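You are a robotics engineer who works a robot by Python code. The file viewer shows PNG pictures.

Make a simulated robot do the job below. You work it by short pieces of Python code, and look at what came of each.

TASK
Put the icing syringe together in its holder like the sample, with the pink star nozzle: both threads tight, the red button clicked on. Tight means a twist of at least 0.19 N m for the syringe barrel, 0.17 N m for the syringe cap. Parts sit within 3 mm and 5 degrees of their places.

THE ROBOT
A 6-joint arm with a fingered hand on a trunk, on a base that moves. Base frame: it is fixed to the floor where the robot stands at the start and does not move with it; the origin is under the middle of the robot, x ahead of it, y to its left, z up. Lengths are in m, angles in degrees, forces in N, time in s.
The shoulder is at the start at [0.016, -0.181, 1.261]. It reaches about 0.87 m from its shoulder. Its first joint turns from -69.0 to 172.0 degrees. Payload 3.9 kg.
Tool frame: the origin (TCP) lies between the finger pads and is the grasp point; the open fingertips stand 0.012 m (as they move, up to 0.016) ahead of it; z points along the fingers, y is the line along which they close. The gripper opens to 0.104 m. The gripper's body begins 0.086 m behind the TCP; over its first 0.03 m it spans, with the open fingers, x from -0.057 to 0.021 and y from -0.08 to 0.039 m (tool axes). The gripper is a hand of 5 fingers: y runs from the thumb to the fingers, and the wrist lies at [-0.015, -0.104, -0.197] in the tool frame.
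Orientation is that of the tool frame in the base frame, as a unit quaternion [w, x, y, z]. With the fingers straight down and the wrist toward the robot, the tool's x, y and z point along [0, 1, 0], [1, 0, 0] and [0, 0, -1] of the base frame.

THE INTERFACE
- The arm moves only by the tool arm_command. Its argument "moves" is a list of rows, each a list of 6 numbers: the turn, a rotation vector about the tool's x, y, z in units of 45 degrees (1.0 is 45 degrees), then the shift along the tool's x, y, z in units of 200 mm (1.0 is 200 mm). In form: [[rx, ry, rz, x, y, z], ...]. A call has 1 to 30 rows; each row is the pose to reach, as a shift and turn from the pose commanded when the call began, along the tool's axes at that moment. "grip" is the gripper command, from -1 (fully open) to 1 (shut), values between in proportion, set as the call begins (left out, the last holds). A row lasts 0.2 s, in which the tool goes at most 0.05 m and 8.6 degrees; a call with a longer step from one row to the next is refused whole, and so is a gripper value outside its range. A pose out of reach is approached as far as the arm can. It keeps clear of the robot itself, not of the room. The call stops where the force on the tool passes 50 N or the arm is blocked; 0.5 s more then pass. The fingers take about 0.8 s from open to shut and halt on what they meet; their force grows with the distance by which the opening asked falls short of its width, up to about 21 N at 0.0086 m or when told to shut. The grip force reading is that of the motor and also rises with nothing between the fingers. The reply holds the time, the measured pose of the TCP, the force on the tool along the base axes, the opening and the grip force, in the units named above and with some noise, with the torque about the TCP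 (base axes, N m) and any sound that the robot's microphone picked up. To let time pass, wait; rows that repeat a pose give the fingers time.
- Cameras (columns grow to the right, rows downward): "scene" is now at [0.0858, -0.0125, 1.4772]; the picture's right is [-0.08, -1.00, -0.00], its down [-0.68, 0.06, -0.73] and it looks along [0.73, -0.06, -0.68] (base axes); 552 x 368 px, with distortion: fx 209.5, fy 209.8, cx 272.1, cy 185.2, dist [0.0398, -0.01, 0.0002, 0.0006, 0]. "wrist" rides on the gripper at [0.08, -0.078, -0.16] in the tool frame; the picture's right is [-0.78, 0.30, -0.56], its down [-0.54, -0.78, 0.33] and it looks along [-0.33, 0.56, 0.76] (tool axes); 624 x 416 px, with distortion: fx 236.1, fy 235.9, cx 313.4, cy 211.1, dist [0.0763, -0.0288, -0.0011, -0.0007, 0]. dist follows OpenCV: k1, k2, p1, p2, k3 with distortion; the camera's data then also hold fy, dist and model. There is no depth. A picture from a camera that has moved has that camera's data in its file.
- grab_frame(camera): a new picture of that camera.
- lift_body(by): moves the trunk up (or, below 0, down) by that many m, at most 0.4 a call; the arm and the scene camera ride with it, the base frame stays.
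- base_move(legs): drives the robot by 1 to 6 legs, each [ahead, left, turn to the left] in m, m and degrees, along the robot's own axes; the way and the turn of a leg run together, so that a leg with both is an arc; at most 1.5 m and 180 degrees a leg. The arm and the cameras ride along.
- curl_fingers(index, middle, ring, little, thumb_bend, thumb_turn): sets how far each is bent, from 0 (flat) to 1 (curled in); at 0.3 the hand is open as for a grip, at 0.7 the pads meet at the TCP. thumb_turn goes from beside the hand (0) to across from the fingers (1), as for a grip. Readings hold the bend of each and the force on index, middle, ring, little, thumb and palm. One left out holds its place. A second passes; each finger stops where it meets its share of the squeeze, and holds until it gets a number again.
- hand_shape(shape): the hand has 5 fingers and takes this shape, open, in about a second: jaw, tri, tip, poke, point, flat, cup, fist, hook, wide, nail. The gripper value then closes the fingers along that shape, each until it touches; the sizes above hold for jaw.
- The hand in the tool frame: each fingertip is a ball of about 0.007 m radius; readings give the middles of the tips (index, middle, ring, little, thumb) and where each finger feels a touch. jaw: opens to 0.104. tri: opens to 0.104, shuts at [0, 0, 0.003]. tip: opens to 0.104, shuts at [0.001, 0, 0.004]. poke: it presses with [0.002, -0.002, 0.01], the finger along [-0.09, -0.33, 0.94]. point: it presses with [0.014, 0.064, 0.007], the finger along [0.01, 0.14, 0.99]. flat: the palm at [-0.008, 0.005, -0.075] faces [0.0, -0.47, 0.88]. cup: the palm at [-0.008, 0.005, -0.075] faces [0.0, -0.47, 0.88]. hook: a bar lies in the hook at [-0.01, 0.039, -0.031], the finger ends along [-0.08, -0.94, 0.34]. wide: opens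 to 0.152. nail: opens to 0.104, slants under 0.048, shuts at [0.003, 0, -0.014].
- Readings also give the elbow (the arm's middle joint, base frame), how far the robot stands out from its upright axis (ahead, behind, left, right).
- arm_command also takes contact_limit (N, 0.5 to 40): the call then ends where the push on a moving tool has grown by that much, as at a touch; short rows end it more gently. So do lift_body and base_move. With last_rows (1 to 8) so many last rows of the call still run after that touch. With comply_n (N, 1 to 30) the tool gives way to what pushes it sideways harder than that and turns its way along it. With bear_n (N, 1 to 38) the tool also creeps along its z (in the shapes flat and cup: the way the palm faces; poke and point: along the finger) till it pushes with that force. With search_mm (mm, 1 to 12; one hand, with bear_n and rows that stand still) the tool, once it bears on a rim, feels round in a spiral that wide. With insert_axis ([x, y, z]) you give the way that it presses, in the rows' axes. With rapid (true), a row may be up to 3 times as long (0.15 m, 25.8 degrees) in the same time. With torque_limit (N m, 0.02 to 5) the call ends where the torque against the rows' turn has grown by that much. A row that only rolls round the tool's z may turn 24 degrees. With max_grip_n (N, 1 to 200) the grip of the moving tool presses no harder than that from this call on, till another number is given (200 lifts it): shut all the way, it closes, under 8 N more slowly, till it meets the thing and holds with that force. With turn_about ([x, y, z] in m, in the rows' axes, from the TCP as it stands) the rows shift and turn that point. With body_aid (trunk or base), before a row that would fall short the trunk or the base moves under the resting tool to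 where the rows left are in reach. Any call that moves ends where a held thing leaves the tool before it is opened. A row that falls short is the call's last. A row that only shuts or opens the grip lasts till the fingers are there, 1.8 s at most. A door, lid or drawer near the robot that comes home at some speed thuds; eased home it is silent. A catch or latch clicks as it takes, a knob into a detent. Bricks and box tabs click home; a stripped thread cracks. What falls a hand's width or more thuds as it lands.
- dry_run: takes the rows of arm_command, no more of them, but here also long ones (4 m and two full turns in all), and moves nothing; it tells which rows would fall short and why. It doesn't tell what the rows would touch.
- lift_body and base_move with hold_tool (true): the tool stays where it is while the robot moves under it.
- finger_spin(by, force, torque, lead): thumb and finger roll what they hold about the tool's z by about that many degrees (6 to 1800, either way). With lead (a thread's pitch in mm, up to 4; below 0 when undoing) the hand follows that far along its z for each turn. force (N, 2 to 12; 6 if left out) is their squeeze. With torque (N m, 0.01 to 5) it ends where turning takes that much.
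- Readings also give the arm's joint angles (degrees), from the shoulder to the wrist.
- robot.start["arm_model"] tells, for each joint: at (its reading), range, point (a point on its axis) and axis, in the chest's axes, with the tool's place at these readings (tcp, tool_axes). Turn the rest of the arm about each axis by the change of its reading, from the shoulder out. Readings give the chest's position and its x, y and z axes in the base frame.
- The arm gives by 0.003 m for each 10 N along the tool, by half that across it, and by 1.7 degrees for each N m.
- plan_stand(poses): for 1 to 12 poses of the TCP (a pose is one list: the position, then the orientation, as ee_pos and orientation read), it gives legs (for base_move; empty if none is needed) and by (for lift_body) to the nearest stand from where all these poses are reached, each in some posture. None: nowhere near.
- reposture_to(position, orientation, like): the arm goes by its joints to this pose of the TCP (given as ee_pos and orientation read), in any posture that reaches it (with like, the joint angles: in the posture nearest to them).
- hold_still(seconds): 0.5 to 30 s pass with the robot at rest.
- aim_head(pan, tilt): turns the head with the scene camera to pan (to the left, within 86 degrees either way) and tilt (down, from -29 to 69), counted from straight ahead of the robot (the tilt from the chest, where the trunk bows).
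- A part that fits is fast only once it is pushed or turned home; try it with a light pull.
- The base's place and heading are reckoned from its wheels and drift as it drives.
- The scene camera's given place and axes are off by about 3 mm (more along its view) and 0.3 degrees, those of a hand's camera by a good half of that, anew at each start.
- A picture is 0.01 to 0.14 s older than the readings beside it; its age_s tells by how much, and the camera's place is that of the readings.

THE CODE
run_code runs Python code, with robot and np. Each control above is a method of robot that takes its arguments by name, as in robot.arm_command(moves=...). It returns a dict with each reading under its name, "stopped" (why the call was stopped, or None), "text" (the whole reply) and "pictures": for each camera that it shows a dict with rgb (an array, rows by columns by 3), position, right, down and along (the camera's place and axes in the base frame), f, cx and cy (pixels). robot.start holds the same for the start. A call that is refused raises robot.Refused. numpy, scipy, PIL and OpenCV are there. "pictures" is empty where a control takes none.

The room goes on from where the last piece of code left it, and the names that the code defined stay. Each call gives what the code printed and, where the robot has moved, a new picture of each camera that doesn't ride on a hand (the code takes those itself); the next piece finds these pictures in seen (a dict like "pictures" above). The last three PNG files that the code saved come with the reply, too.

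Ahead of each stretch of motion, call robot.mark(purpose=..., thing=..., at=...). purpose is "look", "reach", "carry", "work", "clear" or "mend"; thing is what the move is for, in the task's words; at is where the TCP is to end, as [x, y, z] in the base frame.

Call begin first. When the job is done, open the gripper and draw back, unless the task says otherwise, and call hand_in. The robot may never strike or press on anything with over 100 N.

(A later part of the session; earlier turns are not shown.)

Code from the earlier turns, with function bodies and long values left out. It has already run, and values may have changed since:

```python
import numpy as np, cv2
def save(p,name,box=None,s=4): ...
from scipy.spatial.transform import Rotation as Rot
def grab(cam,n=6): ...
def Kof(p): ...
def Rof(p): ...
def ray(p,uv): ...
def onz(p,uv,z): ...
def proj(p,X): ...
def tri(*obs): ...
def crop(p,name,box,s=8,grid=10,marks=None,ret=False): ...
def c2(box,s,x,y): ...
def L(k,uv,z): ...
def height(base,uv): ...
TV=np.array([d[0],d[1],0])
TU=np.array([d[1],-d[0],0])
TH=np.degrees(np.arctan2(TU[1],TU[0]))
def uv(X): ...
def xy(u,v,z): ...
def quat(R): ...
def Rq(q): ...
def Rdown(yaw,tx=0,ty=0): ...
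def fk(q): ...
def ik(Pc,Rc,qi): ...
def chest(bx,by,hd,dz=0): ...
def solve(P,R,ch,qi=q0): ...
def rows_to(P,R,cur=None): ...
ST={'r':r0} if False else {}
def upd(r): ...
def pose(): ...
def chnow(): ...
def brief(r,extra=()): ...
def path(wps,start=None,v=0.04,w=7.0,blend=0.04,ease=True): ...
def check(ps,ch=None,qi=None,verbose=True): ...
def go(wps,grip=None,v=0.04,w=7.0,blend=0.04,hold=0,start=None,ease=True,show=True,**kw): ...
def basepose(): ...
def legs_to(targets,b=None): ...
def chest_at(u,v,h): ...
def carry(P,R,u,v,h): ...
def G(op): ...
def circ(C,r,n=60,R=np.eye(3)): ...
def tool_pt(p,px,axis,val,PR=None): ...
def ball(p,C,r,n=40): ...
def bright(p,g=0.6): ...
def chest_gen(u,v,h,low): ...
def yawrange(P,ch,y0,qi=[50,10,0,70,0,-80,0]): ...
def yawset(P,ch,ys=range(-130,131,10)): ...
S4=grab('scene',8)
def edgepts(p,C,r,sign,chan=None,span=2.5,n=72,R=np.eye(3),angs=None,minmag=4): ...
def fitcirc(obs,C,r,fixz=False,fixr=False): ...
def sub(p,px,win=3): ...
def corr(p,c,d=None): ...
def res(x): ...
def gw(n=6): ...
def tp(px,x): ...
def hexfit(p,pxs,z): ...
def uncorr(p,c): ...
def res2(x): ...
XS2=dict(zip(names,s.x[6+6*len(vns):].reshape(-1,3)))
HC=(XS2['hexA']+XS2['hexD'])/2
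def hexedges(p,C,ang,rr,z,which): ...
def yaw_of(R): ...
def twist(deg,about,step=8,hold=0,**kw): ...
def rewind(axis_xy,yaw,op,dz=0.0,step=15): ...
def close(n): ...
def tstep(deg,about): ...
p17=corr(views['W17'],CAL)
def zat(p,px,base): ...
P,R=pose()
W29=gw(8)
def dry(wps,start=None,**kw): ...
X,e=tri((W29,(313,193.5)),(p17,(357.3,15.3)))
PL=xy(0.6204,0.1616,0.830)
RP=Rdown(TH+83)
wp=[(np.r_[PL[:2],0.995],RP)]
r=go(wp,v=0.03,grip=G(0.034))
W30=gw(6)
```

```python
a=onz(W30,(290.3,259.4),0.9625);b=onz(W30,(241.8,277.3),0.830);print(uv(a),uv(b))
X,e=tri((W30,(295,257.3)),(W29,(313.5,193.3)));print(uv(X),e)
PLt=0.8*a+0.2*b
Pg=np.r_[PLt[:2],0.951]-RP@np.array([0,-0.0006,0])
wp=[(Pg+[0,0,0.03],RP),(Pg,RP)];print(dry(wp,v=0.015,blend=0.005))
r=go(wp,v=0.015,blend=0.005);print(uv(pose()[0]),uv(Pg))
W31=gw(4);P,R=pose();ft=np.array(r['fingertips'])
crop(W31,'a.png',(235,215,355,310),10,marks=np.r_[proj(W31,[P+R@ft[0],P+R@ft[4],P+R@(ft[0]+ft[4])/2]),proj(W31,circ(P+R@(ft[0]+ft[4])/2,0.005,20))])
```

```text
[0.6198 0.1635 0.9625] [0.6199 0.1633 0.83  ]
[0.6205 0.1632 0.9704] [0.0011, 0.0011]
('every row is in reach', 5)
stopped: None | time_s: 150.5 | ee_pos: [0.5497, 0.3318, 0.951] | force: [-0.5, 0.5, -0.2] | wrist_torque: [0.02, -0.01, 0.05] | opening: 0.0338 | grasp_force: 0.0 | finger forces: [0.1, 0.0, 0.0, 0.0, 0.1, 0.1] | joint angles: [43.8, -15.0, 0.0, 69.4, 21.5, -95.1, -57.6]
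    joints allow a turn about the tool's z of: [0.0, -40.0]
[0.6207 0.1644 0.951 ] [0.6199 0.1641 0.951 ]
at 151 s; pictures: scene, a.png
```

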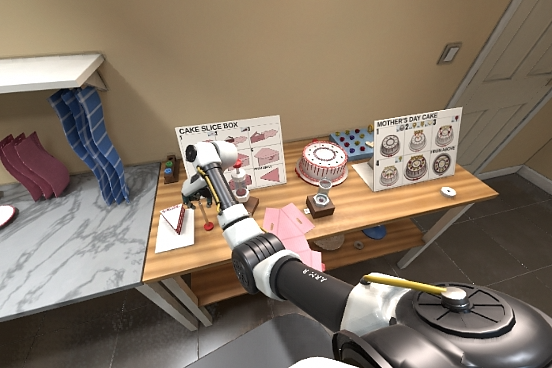

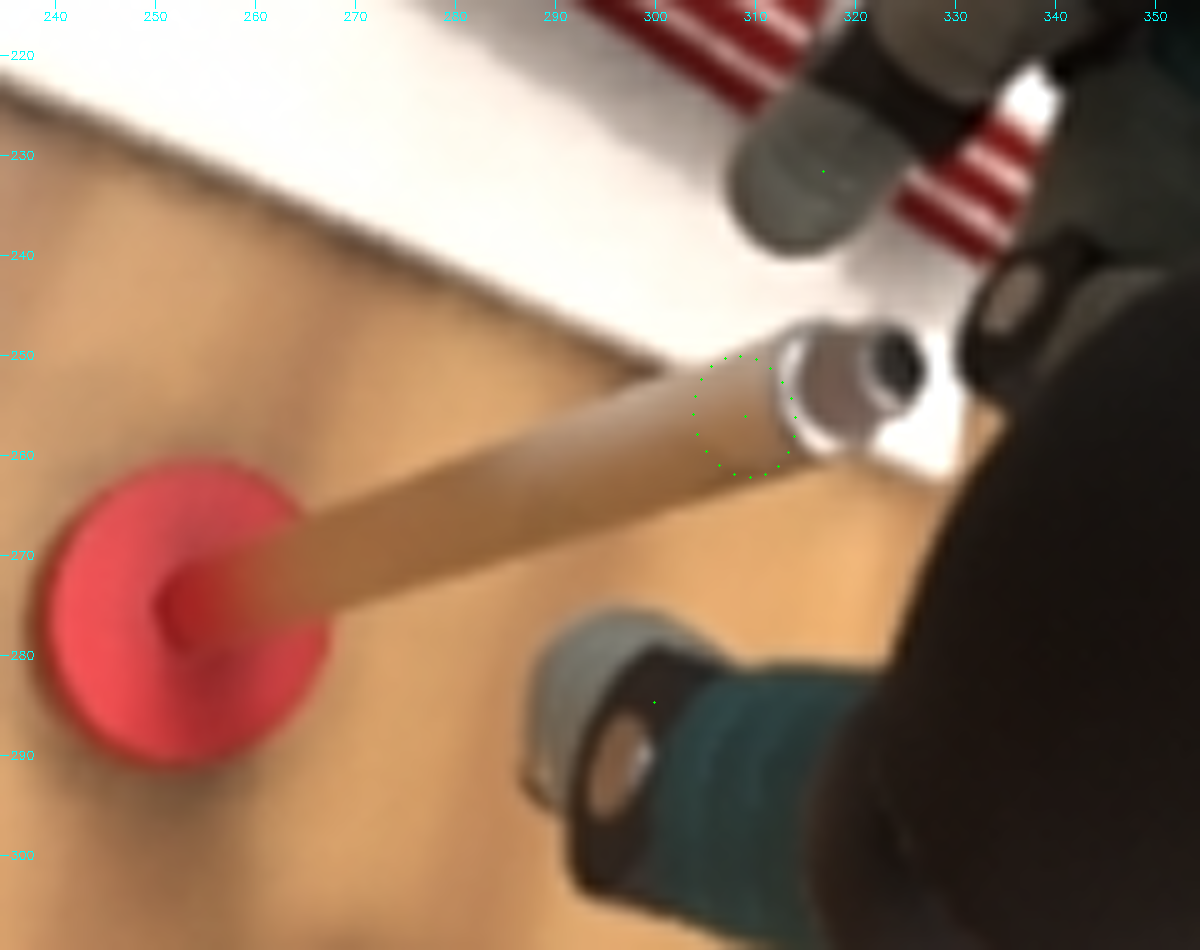

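```python
r=upd(robot.arm_command(moves=[[0,0,0,-0.0007/0.2,0,0]]*4,grip=1.0,max_grip_n=7));brief(r,['fingertips'])
P,R=pose();PgP=P.copy()
robot.mark(purpose='carry',thing='plunger',at=list(np.r_[HC[:2],1.005]))
W32=gw(4)
crop(W32,'a.png',(235,215,355,310),10)
RH=Rdown(TH+30)
wp=[(P+[0,0,0.035],R),(xy(0.565,0.07,1.03),Rdown(TH+70)),(xy(0.56,-0.1,1.10),Rdown(TH+40)),(np.r_[HC[:2],1.13],RH)]
print(dry(wp,v=0.035,blend=0.03));check(path(wp,v=0.035,blend=0.03),verbose=2)
```

```text
stopped: None | time_s: 152.8 | ee_pos: [0.5502, 0.3321, 0.9514] | force: [-1.1, 0.2, 0.0] | wrist_torque: [-0.01, -0.04, -0.01] | opening: 0.0078 | grasp_force: 7.1 | finger forces: [6.9, 0.0, 0.0, 0.0, 7.0, 0.0] | joint angles: [43.9, -15.0, 0.0, 69.2, 21.5, -95.1, -57.6] | fingertips: [[0.001, 0.009, 0.0039], [-0.0086, -0.0032, -0.0568], [-0.0253, -0.0075, -0.0634], [-0.0365, -0.0071, -0.0683], [-0.0006, -0.0126, 0.0022]]
    mean force: [-0.11, -0.18, -0.22] / touch: [[0.0009, 0.0045, 0.0041], -, -, -, [0.0008, -0.0063, 0.0024]] / joints allow a turn about the tool's z of: [0.0, -40.0]
('every row is in reach', 18)
0 [0.621 0.165 0.963] [ 45. -15.   0.  70.  22. -97. -57.] 0.0 elb [0.32 0.02 1.09] wr [0.62 0.06 1.16]
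2 [0.605 0.138 0.999] [  42.  -14.    0.   83.   22. -104.  -51.] 0.0 elb [0.31 0.01 1.08] wr [0.6  0.03 1.2 ]
4 [0.575 0.086 1.023] [  35.  -10.    0.  100.   24. -112.  -43.] 0.0 elb [ 0.29 -0.01  1.05] wr [ 0.56 -0.02  1.22]
6 [0.564 0.028 1.047] [  33.   -2.    0.  111.   29. -115.  -31.] 0.0009 elb [ 0.29 -0.06  1.04] wr [ 0.53 -0.07  1.24]
8 [ 0.562 -0.032  1.072] [  31.   10.    0.  118.   37. -115.  -18.] 0.0 elb [ 0.3  -0.13  1.04] wr [ 0.51 -0.12  1.27]
10 [ 0.561 -0.092  1.096] [  30.   25.    0.  123.   46. -110.   -3.] 0.0 elb [ 0.29 -0.22  1.05] wr [ 0.49 -0.17  1.29]
12 [ 0.572 -0.155  1.109] [ 27.  43.   0. 121.  58. -99.   3.] 0.0 elb [ 0.27 -0.31  1.1 ] wr [ 0.5  -0.23  1.31]
14 [ 0.586 -0.217  1.119] [ 25.  57.   0. 114.  68. -88.   2.] 0.0 elb [ 0.25 -0.37  1.15] wr [ 0.51 -0.29  1.32]
16 [ 0.598 -0.272  1.128] [ 24.  65.   0. 107.  74. -83.  -1.] 0.0 elb [ 0.24 -0.39  1.18] wr [ 0.52 -0.34  1.33]
17 [ 0.601 -0.283  1.13 ] [ 24.  66.   0. 106.  75. -82.  -2.] 0.0 elb [ 0.24 -0.39  1.19] wr [ 0.52 -0.35  1.33]
at 153 s; pictures: scene, a.png
```

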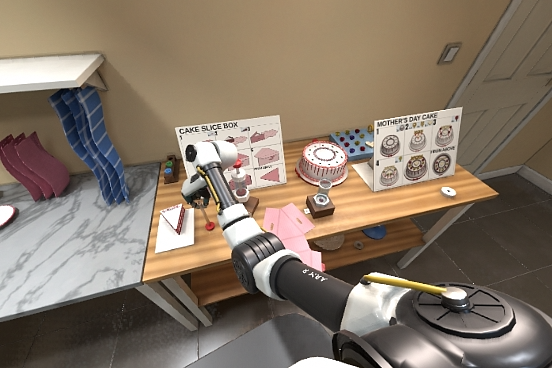

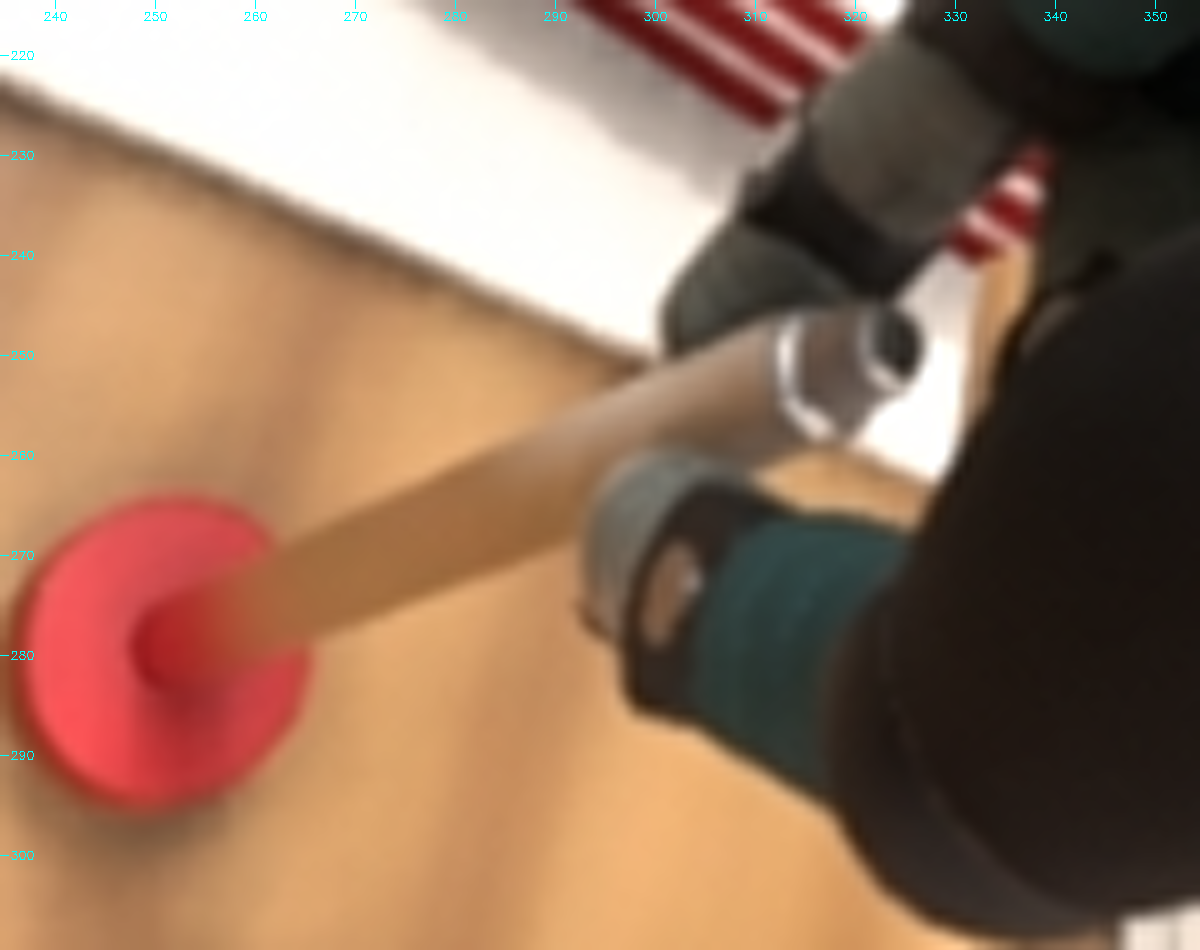

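```python
wp=[(P+[0,0,0.035],R),(xy(0.567,0.07,1.015),Rdown(TH+70)),(xy(0.562,-0.1,1.09),Rdown(TH+40)),(xy(0.585,-0.21,1.128),Rdown(TH+32)),(np.r_[HC[:2],1.128],RH)]
t=dry(wp,v=0.03,blend=0.03);print(t)
if t[0].startswith('every'):
    r=go(wp,v=0.03,blend=0.03,hold=1);print(r['fingertips'])
    W33=gw(8);S7=grab('scene',6)
    crop(W33,'a.png',(215,225,345,325),9,marks=np.r_[proj(W33,circ(np.r_[HC[:2],0.977],0.021)),proj(W33,circ(np.r_[HC[:2],0.967],0.0243))])
    crop(S7,'b.png',(295,110,365,220),9)
```

```text
('every row is in reach', 20)
stopped: None | time_s: 157.8 | ee_pos: [0.6547, -0.1038, 1.1262] | force: [-0.2, 0.2, -2.2] | wrist_torque: [0.02, 0.0, -0.06] | opening: 0.0078 | grasp_force: 7.3 | finger forces: [6.8, 0.0, 0.0, 0.0, 6.8, 0.0] | joint angles: [23.6, 65.2, 0.0, 107.2, 73.6, -81.9, -1.3]
    touch: [[0.0007, 0.0041, 0.0036], -, -, -, [0.0013, -0.006, 0.0029]] / joints allow a turn about the tool's z of: [60.0, -50.0]
[[0.001, 0.009, 0.0039], [-0.0091, -0.0025, -0.0578], [-0.0242, -0.0048, -0.0649], [-0.0371, -0.0063, -0.0706], [-0.0006, -0.0126, 0.0022]]
at 158 s; pictures: scene, a.png, b.png
```

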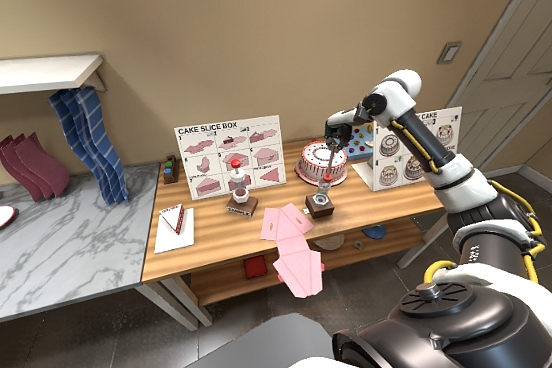

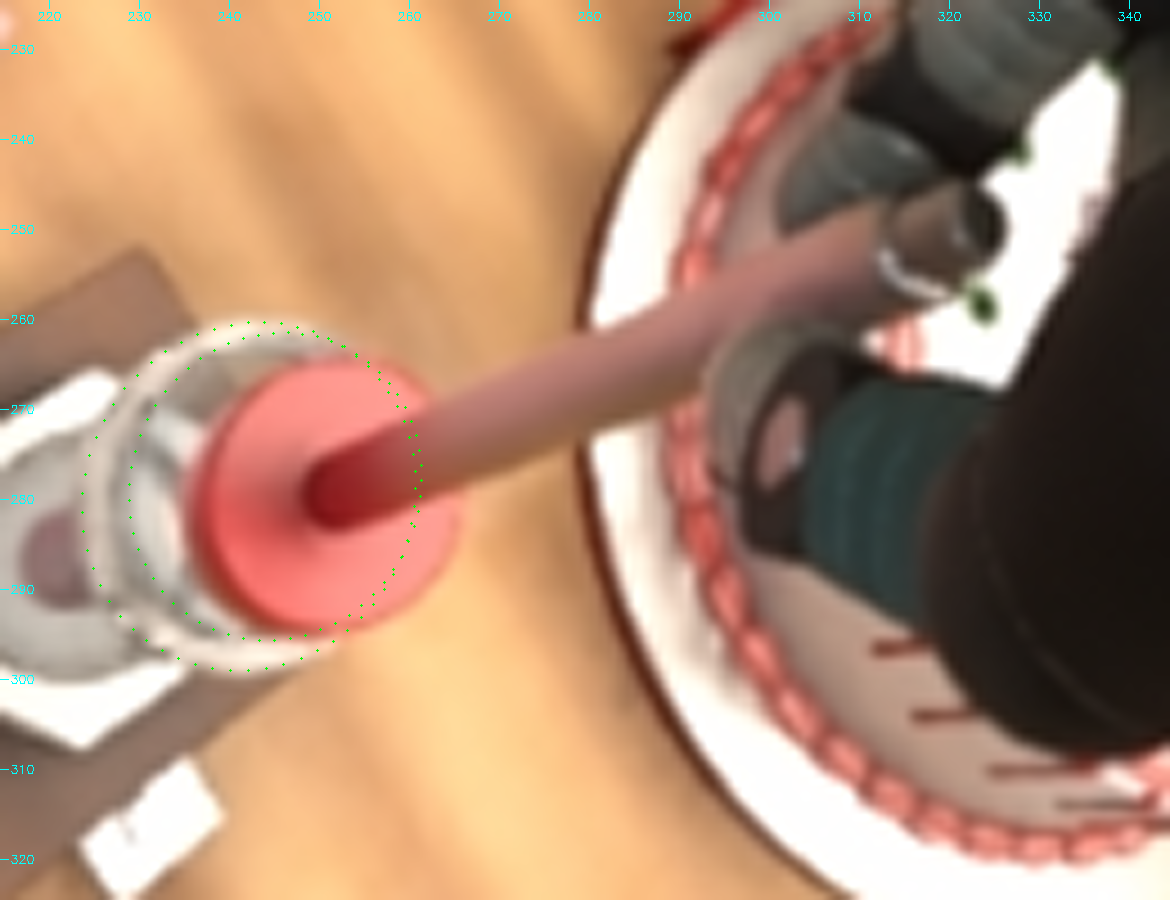

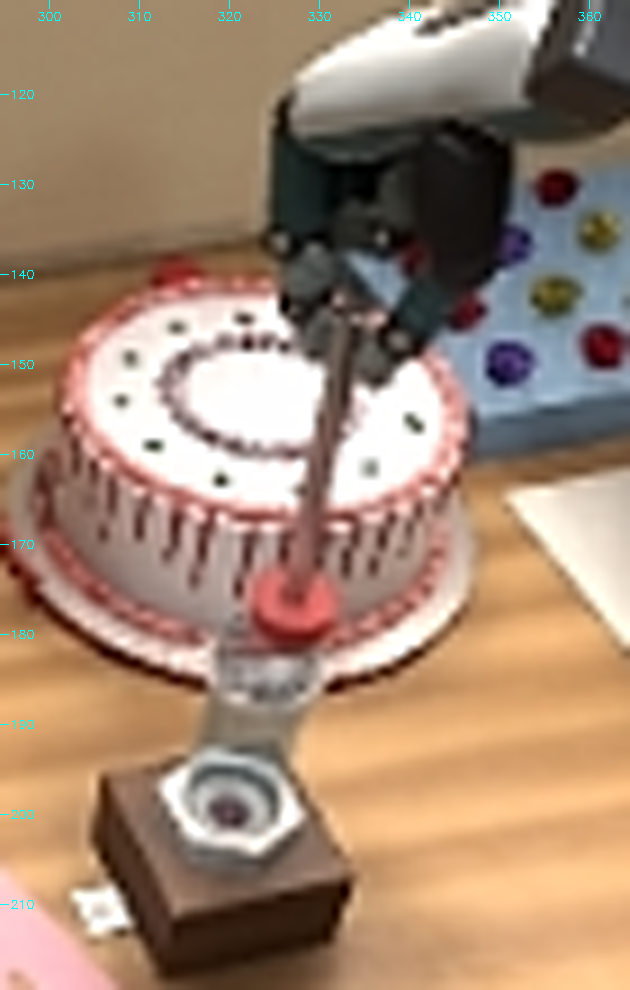

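```python
P,R=pose()
zp=P[2]-0.121
c0=onz(W33,(251.5,279.5),zp)
ep=edgepts(W33,c0,0.017,-1,chan=[1,-1,0],span=2,angs=lambda a:a[0]>249 and not(a[0]>260 and 265<a[1]<280));cp_,rp,e=fitcirc([(W33,ep)],c0,0.017,fixz=True);print('piston',uv(cp_),rp,e,len(ep))
st=onz(W33,(323.3,249.3),P[2]+0.019);print('stud',uv(st))
epf=edgepts(W33,np.r_[HC[:2],0.967],0.0243,-1,span=2,angs=lambda a:a[0]<249 and (a[1]<265 or a[1]>296.5));cf,rf,e=fitcirc([(W33,epf)],np.r_[HC[:2],0.966],0.0245,fixz=True,fixr=True);print('flange',uv(cf),rf,e,len(epf),uv(HC))
ax=(cp_-st);ax/=np.linalg.norm(ax);print('axis tool',R.T@ax,'piston tool',R.T@(cp_-P),'c0',R.T@(c0-P))
crop(W33,'a.png',(215,250,285,310),16,marks=np.r_[ep,epf,proj(W33,circ(cp_,rp))])
```

```text
piston [ 0.5967 -0.286   1.0052] 0.017620737306810387 0.00011359357626379053 28
stud [ 0.6001 -0.282   1.1452]
flange [ 0.6016 -0.2833  0.966 ] 0.0245 0.0002068585943760734 20 [ 0.6009 -0.2832  0.8807]
axis tool [-0.0114 -0.0427  0.999 ] piston tool [-0.001  -0.0046  0.121 ] c0 [ 0.0001 -0.0054  0.121 ]
at 158 s; pictures: a.png
```

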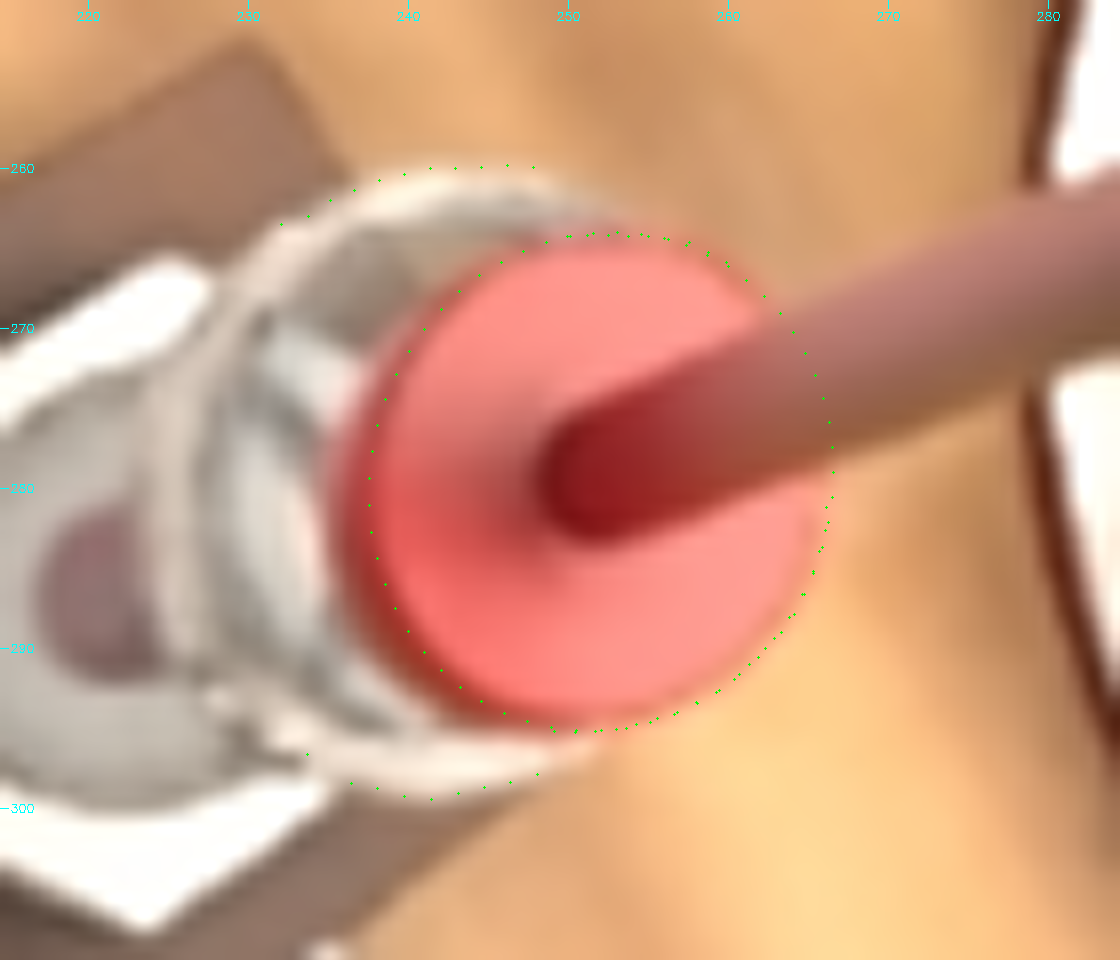

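```python
axt=np.array([-0.008,-0.043,1]);axt/=np.linalg.norm(axt)
v=np.cross(axt,[0,0,1]);RA=RH@Rot.from_rotvec(v/np.linalg.norm(v)*np.arcsin(np.linalg.norm(v))).as_matrix();print(RA@axt)
PT_=np.array([-0.0005,-0.005,0.121]);BT=xy(0.6014,-0.2833,0.977)
r=go([(BT+[0,0,0.016]-RA@PT_,RA)],v=0.01,w=2,hold=1)
P,R=pose();W34=gw(8)
zp=(P+R@PT_)[2];c0=P+R@PT_
ep=edgepts(W34,c0,0.0175,-1,chan=[1,-1,0],span=2,angs=lambda a:a[0]>247 and not(a[0]>260 and 265<a[1]<280));cp_,rp,e=fitcirc([(W34,ep)],c0,0.0176,fixz=True,fixr=True);print('piston',uv(cp_),rp,e,len(ep),uv(c0))
epf=edgepts(W34,np.r_[HC[:2],0.966],0.0243,-1,span=2,angs=lambda a:a[0]<254 and (a[1]<265 or a[1]>296));cf,rf,e=fitcirc([(W34,epf)],np.r_[HC[:2],0.966],0.0245,fixz=True,fixr=True);print('flange',uv(cf),rf,e,len(epf))
crop(W34,'a.png',(215,250,285,310),16,marks=np.r_[ep,epf,proj(W34,circ(cf,rf)),proj(W34,circ(cf+[0,0,.011],0.018))])
```

```text
[-0.  0. -1.]
stopped: None | time_s: 158.6 | ee_pos: [0.6569, -0.1041, 1.1145] | force: [-0.6, -0.8, -0.9] | wrist_torque: [0.03, 0.0, 0.0] | opening: 0.0078 | grasp_force: 7.0 | finger forces: [6.7, 0.1, 0.0, 0.0, 6.8, 0.1] | joint angles: [18.8, 68.6, 0.0, 107.3, 76.0, -74.5, -0.8]
    touch: [[0.0011, 0.0043, 0.0045], -, -, -, [0.0009, -0.0058, 0.0022]] / joints allow a turn about the tool's z of: [70.0, -50.0]
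piston [ 0.601  -0.2846  0.9934] 0.0176 0.0001696026454601554 32 [ 0.6008 -0.2833  0.9934]
flange [ 0.6016 -0.2835  0.966 ] 0.0245 0.000364597917914768 28
at 159 s; pictures: scene, a.png
```

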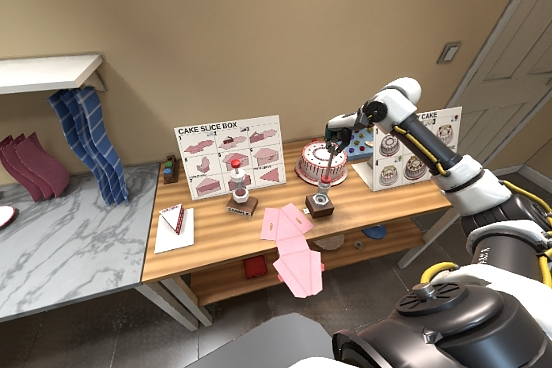

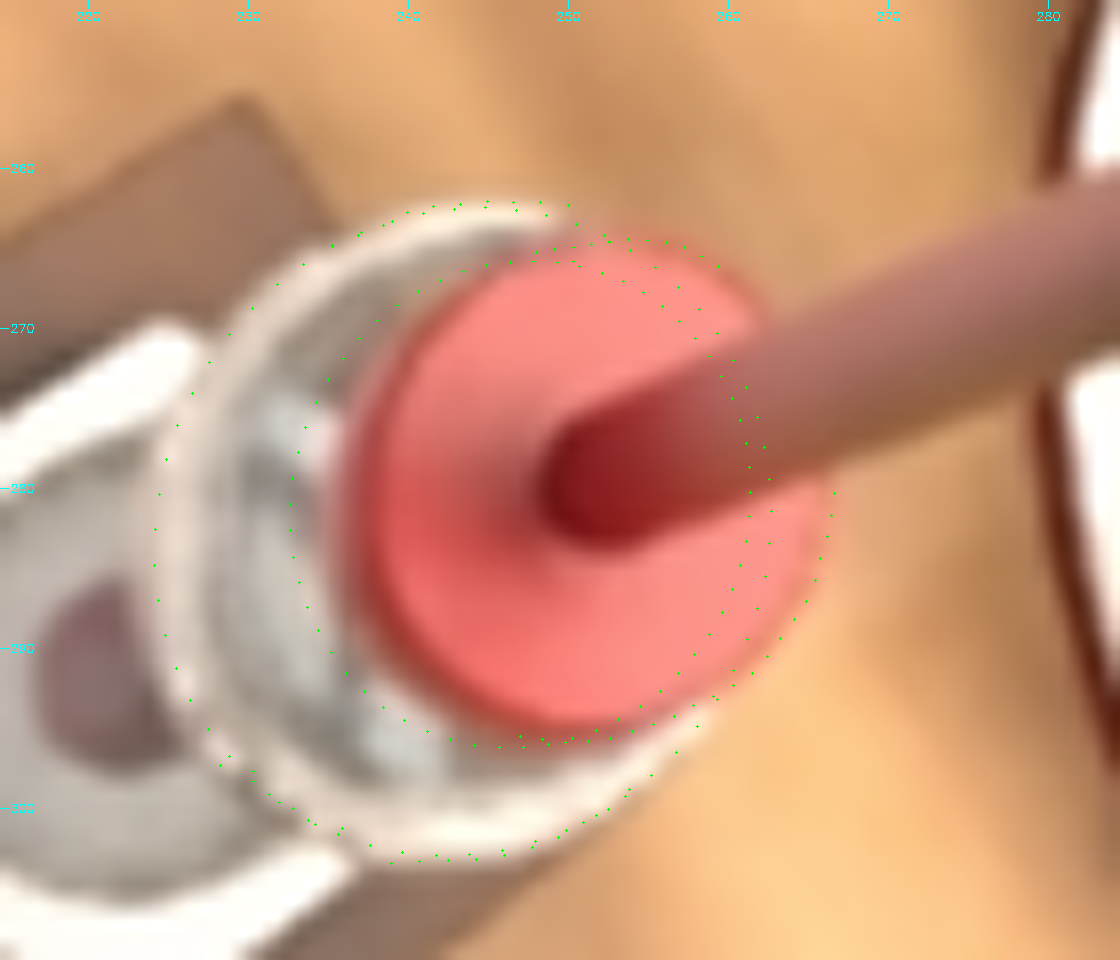

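```python
P,R=pose();sh=0.0005*TU+0.0006*TV
r=go([(P+sh-[0,0,0.002],R),(P+sh-[0,0,0.025],R)],v=0.004,blend=0.001,ease=False,contact_limit=2.0)
P,R=pose();print(uv(P),'piston bottom',P[2]-0.132)
W35=gw(4);crop(W35,'a.png',(215,225,345,325),9)
```

```text
stopped: None | time_s: 160.4 | ee_pos: [0.6566, -0.1029, 1.0905] | force: [-0.6, 1.0, -1.3] | wrist_torque: [0.01, 0.02, -0.02] | opening: 0.0078 | grasp_force: 7.6 | finger forces: [6.8, 0.1, 0.1, 0.0, 6.8, 0.1] | joint angles: [15.5, 67.7, 0.0, 107.1, 74.4, -71.6, -1.6]
    touch: [[0.0012, 0.0039, 0.0042], -, -, -, [0.0012, -0.0057, 0.0033]] / joints allow a turn about the tool's z of: [80.0, -50.0]
[ 0.6014 -0.2828  1.0905] piston bottom 0.9585
at 160 s; pictures: scene, a.png
```

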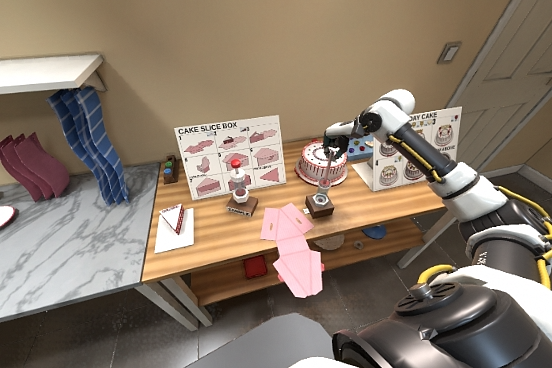

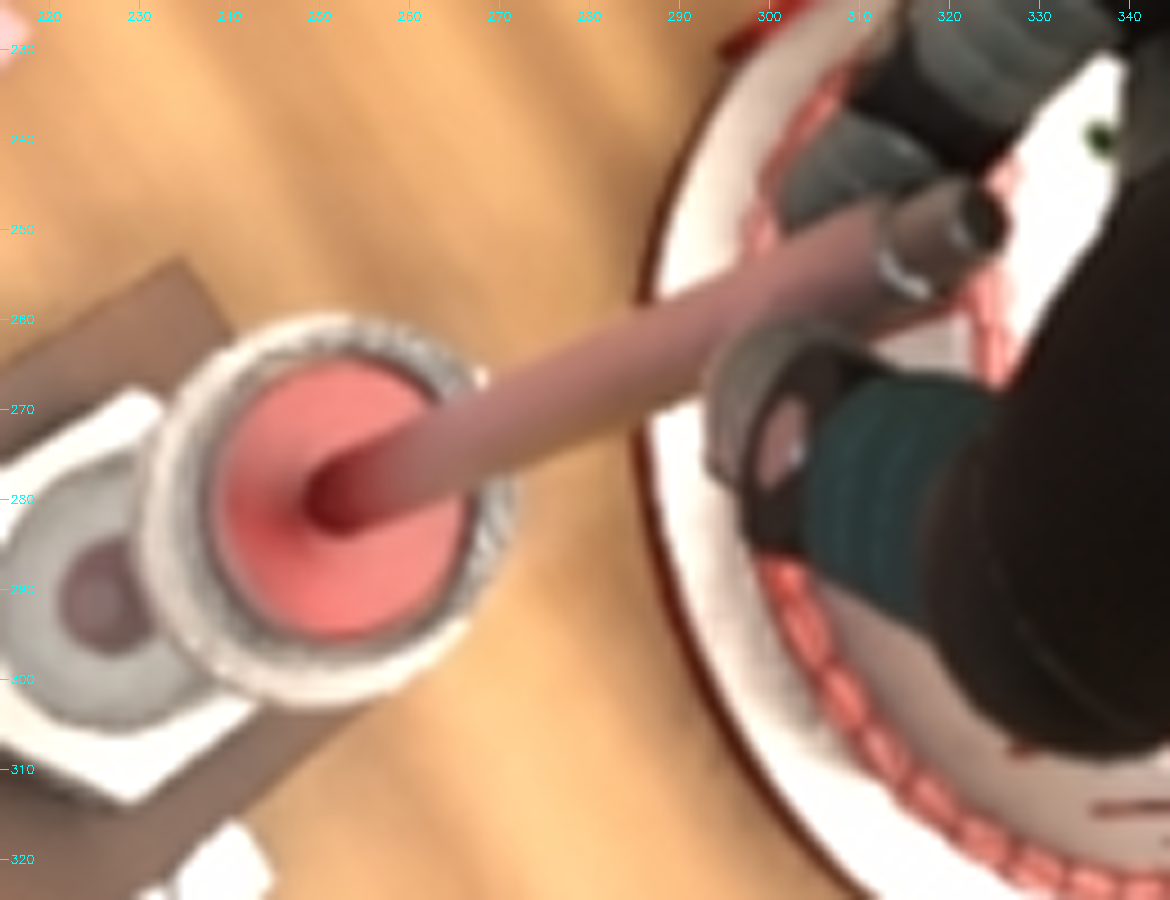

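```python
P,R=pose()
r=go([(P-[0,0,0.065],R)],v=0.025,show=False)
r=go([(P-[0,0,0.092],R)],start=ST['cmd'],v=0.005,ease=False,contact_limit=2.5)
P,R=pose();print(uv(P),'piston bottom',P[2]-0.132)
W35=gw(4);crop(W35,'a.png',(215,215,355,325),8)
```

```text
stopped: stopped in row 6: the force on the tool changed by as much as was asked; the commanded pose now lies on the row's line, as far along as the tool got | time_s: 163.6 | ee_pos: [0.6575, -0.1032, 1.0075] | force: [0.2, 0.4, 0.5] | wrist_torque: [-0.04, 0.02, 0.01] | opening: 0.0065 | grasp_force: 6.8 | finger forces: [6.7, 0.0, 0.0, 0.0, 6.6, 0.1] | joint angles: [8.5, 60.6, 0.0, 103.9, 67.8, -65.6, -6.4]
    touch: [[0.0005, 0.004, 0.0037], -, -, -, [0.0011, -0.0078, 0.0025]] / joints allow a turn about the tool's z of: [110.0, -60.0] / stopped in row 6: the force on the tool changed by as much as was asked; the commanded pose now lies on the row's line, as far along as the tool got
[ 0.6022 -0.2834  1.0075] piston bottom 0.8755000000000001
at 164 s; pictures: scene, a.png
```

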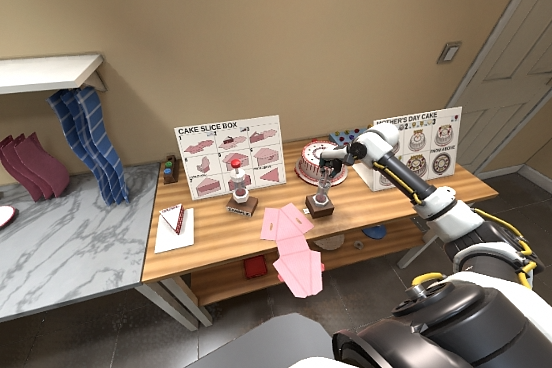

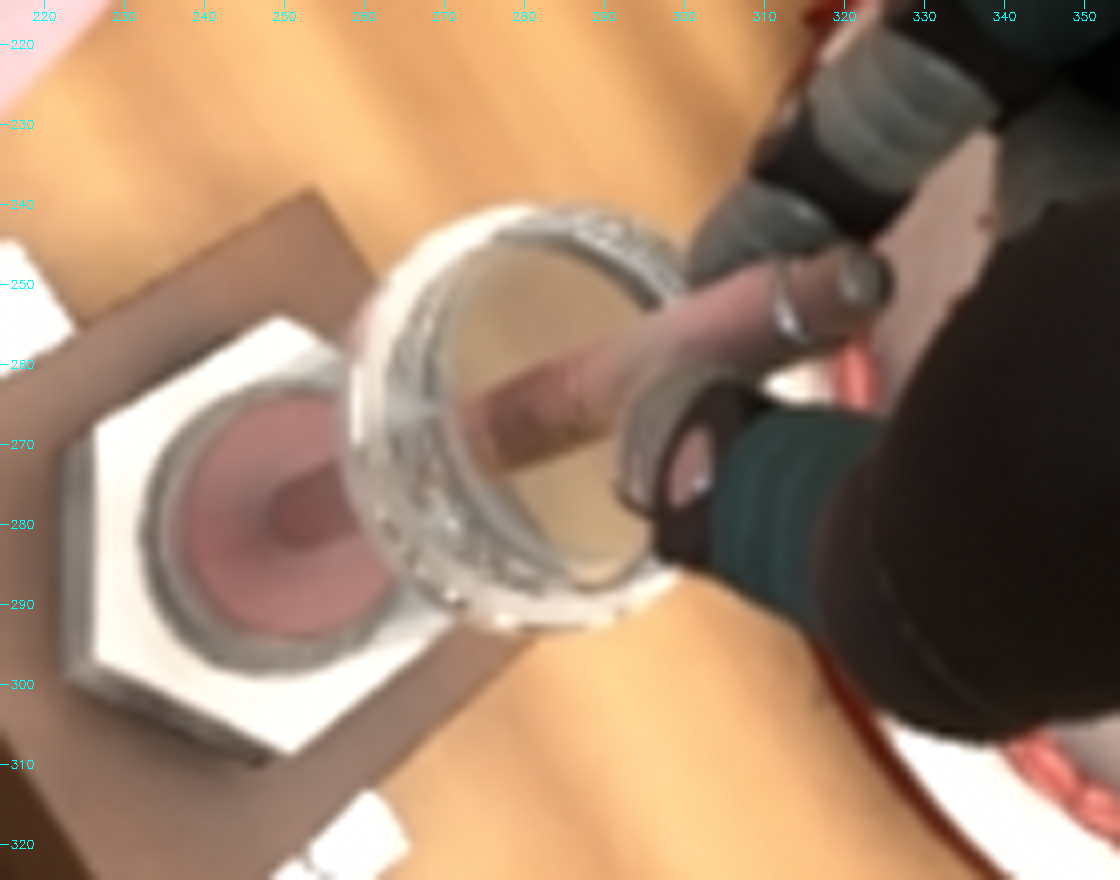

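```python
P,R=pose()
robot.mark(purpose='clear',thing='plunger',at=list(P+[0,0,0.065]))
r=upd(robot.arm_command(moves=[[0]*6]*2,grip=G(0.04)))
r=go([(P+[0,0,0.04],R),(P+[0,0,0.068],RH)],v=0.025,blend=0.01)
W36=gw(6)
crop(W36,'a.png',(205,225,335,325),9,marks=np.r_[proj(W36,circ(np.r_[BT[:2],0.977],0.021)),proj(W36,circ(np.r_[BT[:2],1.019],0.005,20)),proj(W36,circ(np.r_[BT[:2],1.0265],0.003,12))])
print('cap',uv(onz(S4,(448.3,190.3),0.835)))
# size of my own trunk, from the wrist picture that showed it
for px in [(85,160),(60,183),(88,40),(83,10)]:
    o,d=ray(p17,px);b=np.r_[basepose()[:2],0];t=np.dot(b[:2]-o[:2],d[:2])/np.dot(d[:2],d[:2]);X=o+t*d;print(px,np.linalg.norm((X-b)[:2]).round(3),X[2].round(2),uv(X-b)[:2])
```

```text
stopped: None | time_s: 166.7 | ee_pos: [0.6557, -0.1037, 1.0736] | force: [0.4, -1.1, 1.1] | wrist_torque: [0.02, 0.01, 0.01] | opening: 0.0395 | grasp_force: 0.1 | finger forces: [0.0, 0.1, 0.1, 0.0, 0.1, 0.1] | joint angles: [16.7, 63.6, 0.0, 106.4, 70.5, -75.7, -2.6]
    joints allow a turn about the tool's z of: [90.0, -50.0]
cap [ 0.5573 -0.8593  0.835 ]
(85, 160) 0.113 0.04 [0.0893 0.0698]
(60, 183) 0.022 -0.14 [0.0153 0.0162]
(88, 40) 0.177 0.59 [0.1501 0.0933]
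(83, 10) 0.176 0.65 [0.1493 0.0931]
at 167 s; pictures: scene, a.png
```

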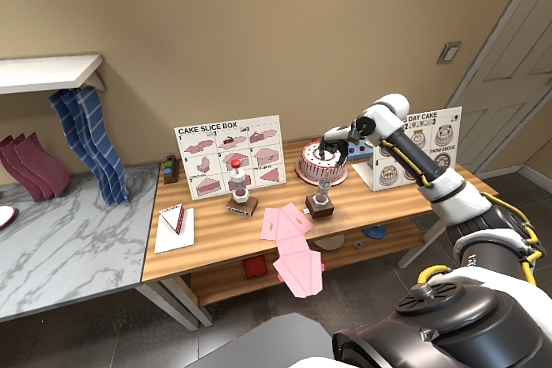

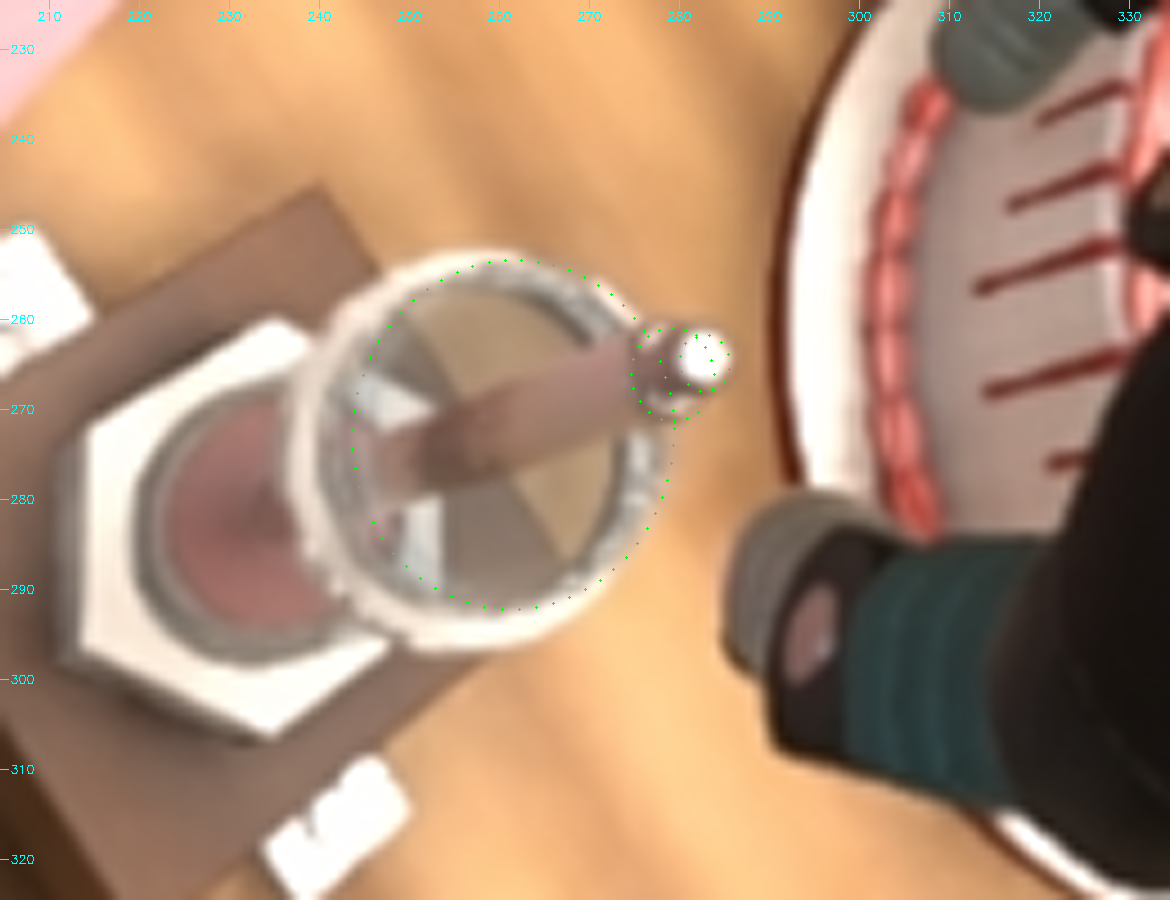

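```python
robot.mark(purpose='reach',thing='syringe cap',at=list(xy(0.55,-0.858,0.833)))
r=upd(robot.base_move(legs=legs_to([(0.015,-0.50,11)])));brief(r,['robot x, y, heading'])
print(uv(np.r_[basepose()[:2],0]),uv(pose()[0]))
r=upd(robot.hand_shape(shape='tri'))
W37=gw(6);S8=grab('scene',6);save(W37,'a.png',None,2)
```

```text
stopped: None | time_s: 171.4 | ee_pos: [0.7721, -0.6289, 1.075] | force: [-0.5, 0.1, -1.0] | wrist_torque: [0.01, 0.0, 0.03] | opening: 0.0395 | grasp_force: 0.1 | finger forces: [0.0, 0.0, 0.0, 0.0, 0.0, 0.0] | joint angles: [16.8, 63.5, 0.0, 106.5, 70.4, -75.9, -2.6] | robot x, y, heading: [0.1453, -0.459, 27.3]
[ 0.0108 -0.4813  0.    ] [ 0.5648 -0.8201  1.075 ]
at 178 s; pictures: scene, a.png
```

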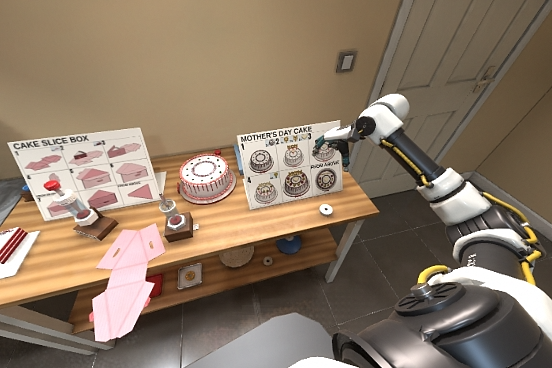

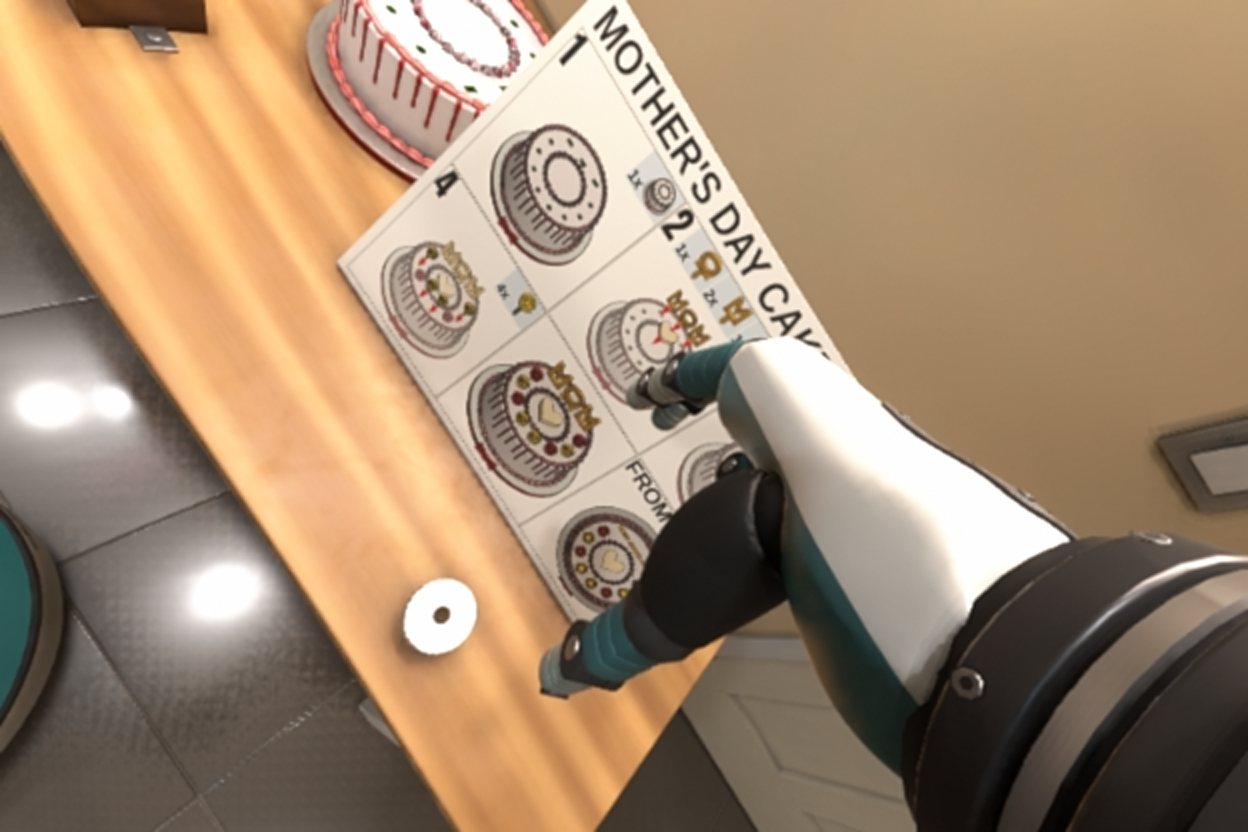

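```python
S9=grab('scene',4)
pts=[XS2[k] for k in ['pap1','pap2','pap3','smp','blkFL','blkBL']]+[onz(S4,px,0.818) for px in [(296.5,298),(306,298),(273,263),(321.5,252.5)]]+[np.r_[BT[:2],1.0265],HC]
crop(S9,'a.png',(30,150,230,350),6,marks=proj(S9,pts))
print(np.abs(S9['rgb'].astype(int)-S8['rgb']).max(),robot.grab_frame(camera='scene')['text'])
c0=onz(W37,(220.3,307.5),0.835)
ep=edgepts(W37,c0,0.025,-1,chan=[0,0,1],span=3);CC,rc,e=fitcirc([(W37,ep)],c0,0.025,fixz=True);print(uv(CC),rc,e,uv(c0))
print(tri((W37,(220.3,307.5)),(S8,(326,208.5))))
crop(W37,'b.png',(190,280,250,335),16,marks=ep)
```

```text
21 taken
[ 0.5439 -0.8427  0.835 ] 0.025538575472302618 0.00010003027491294232 [ 0.5435 -0.8429  0.835 ]
(array([ 0.7554, -0.6545,  0.8479]), [0.0015, 0.0015])
at 183 s; pictures: a.png, b.png
```

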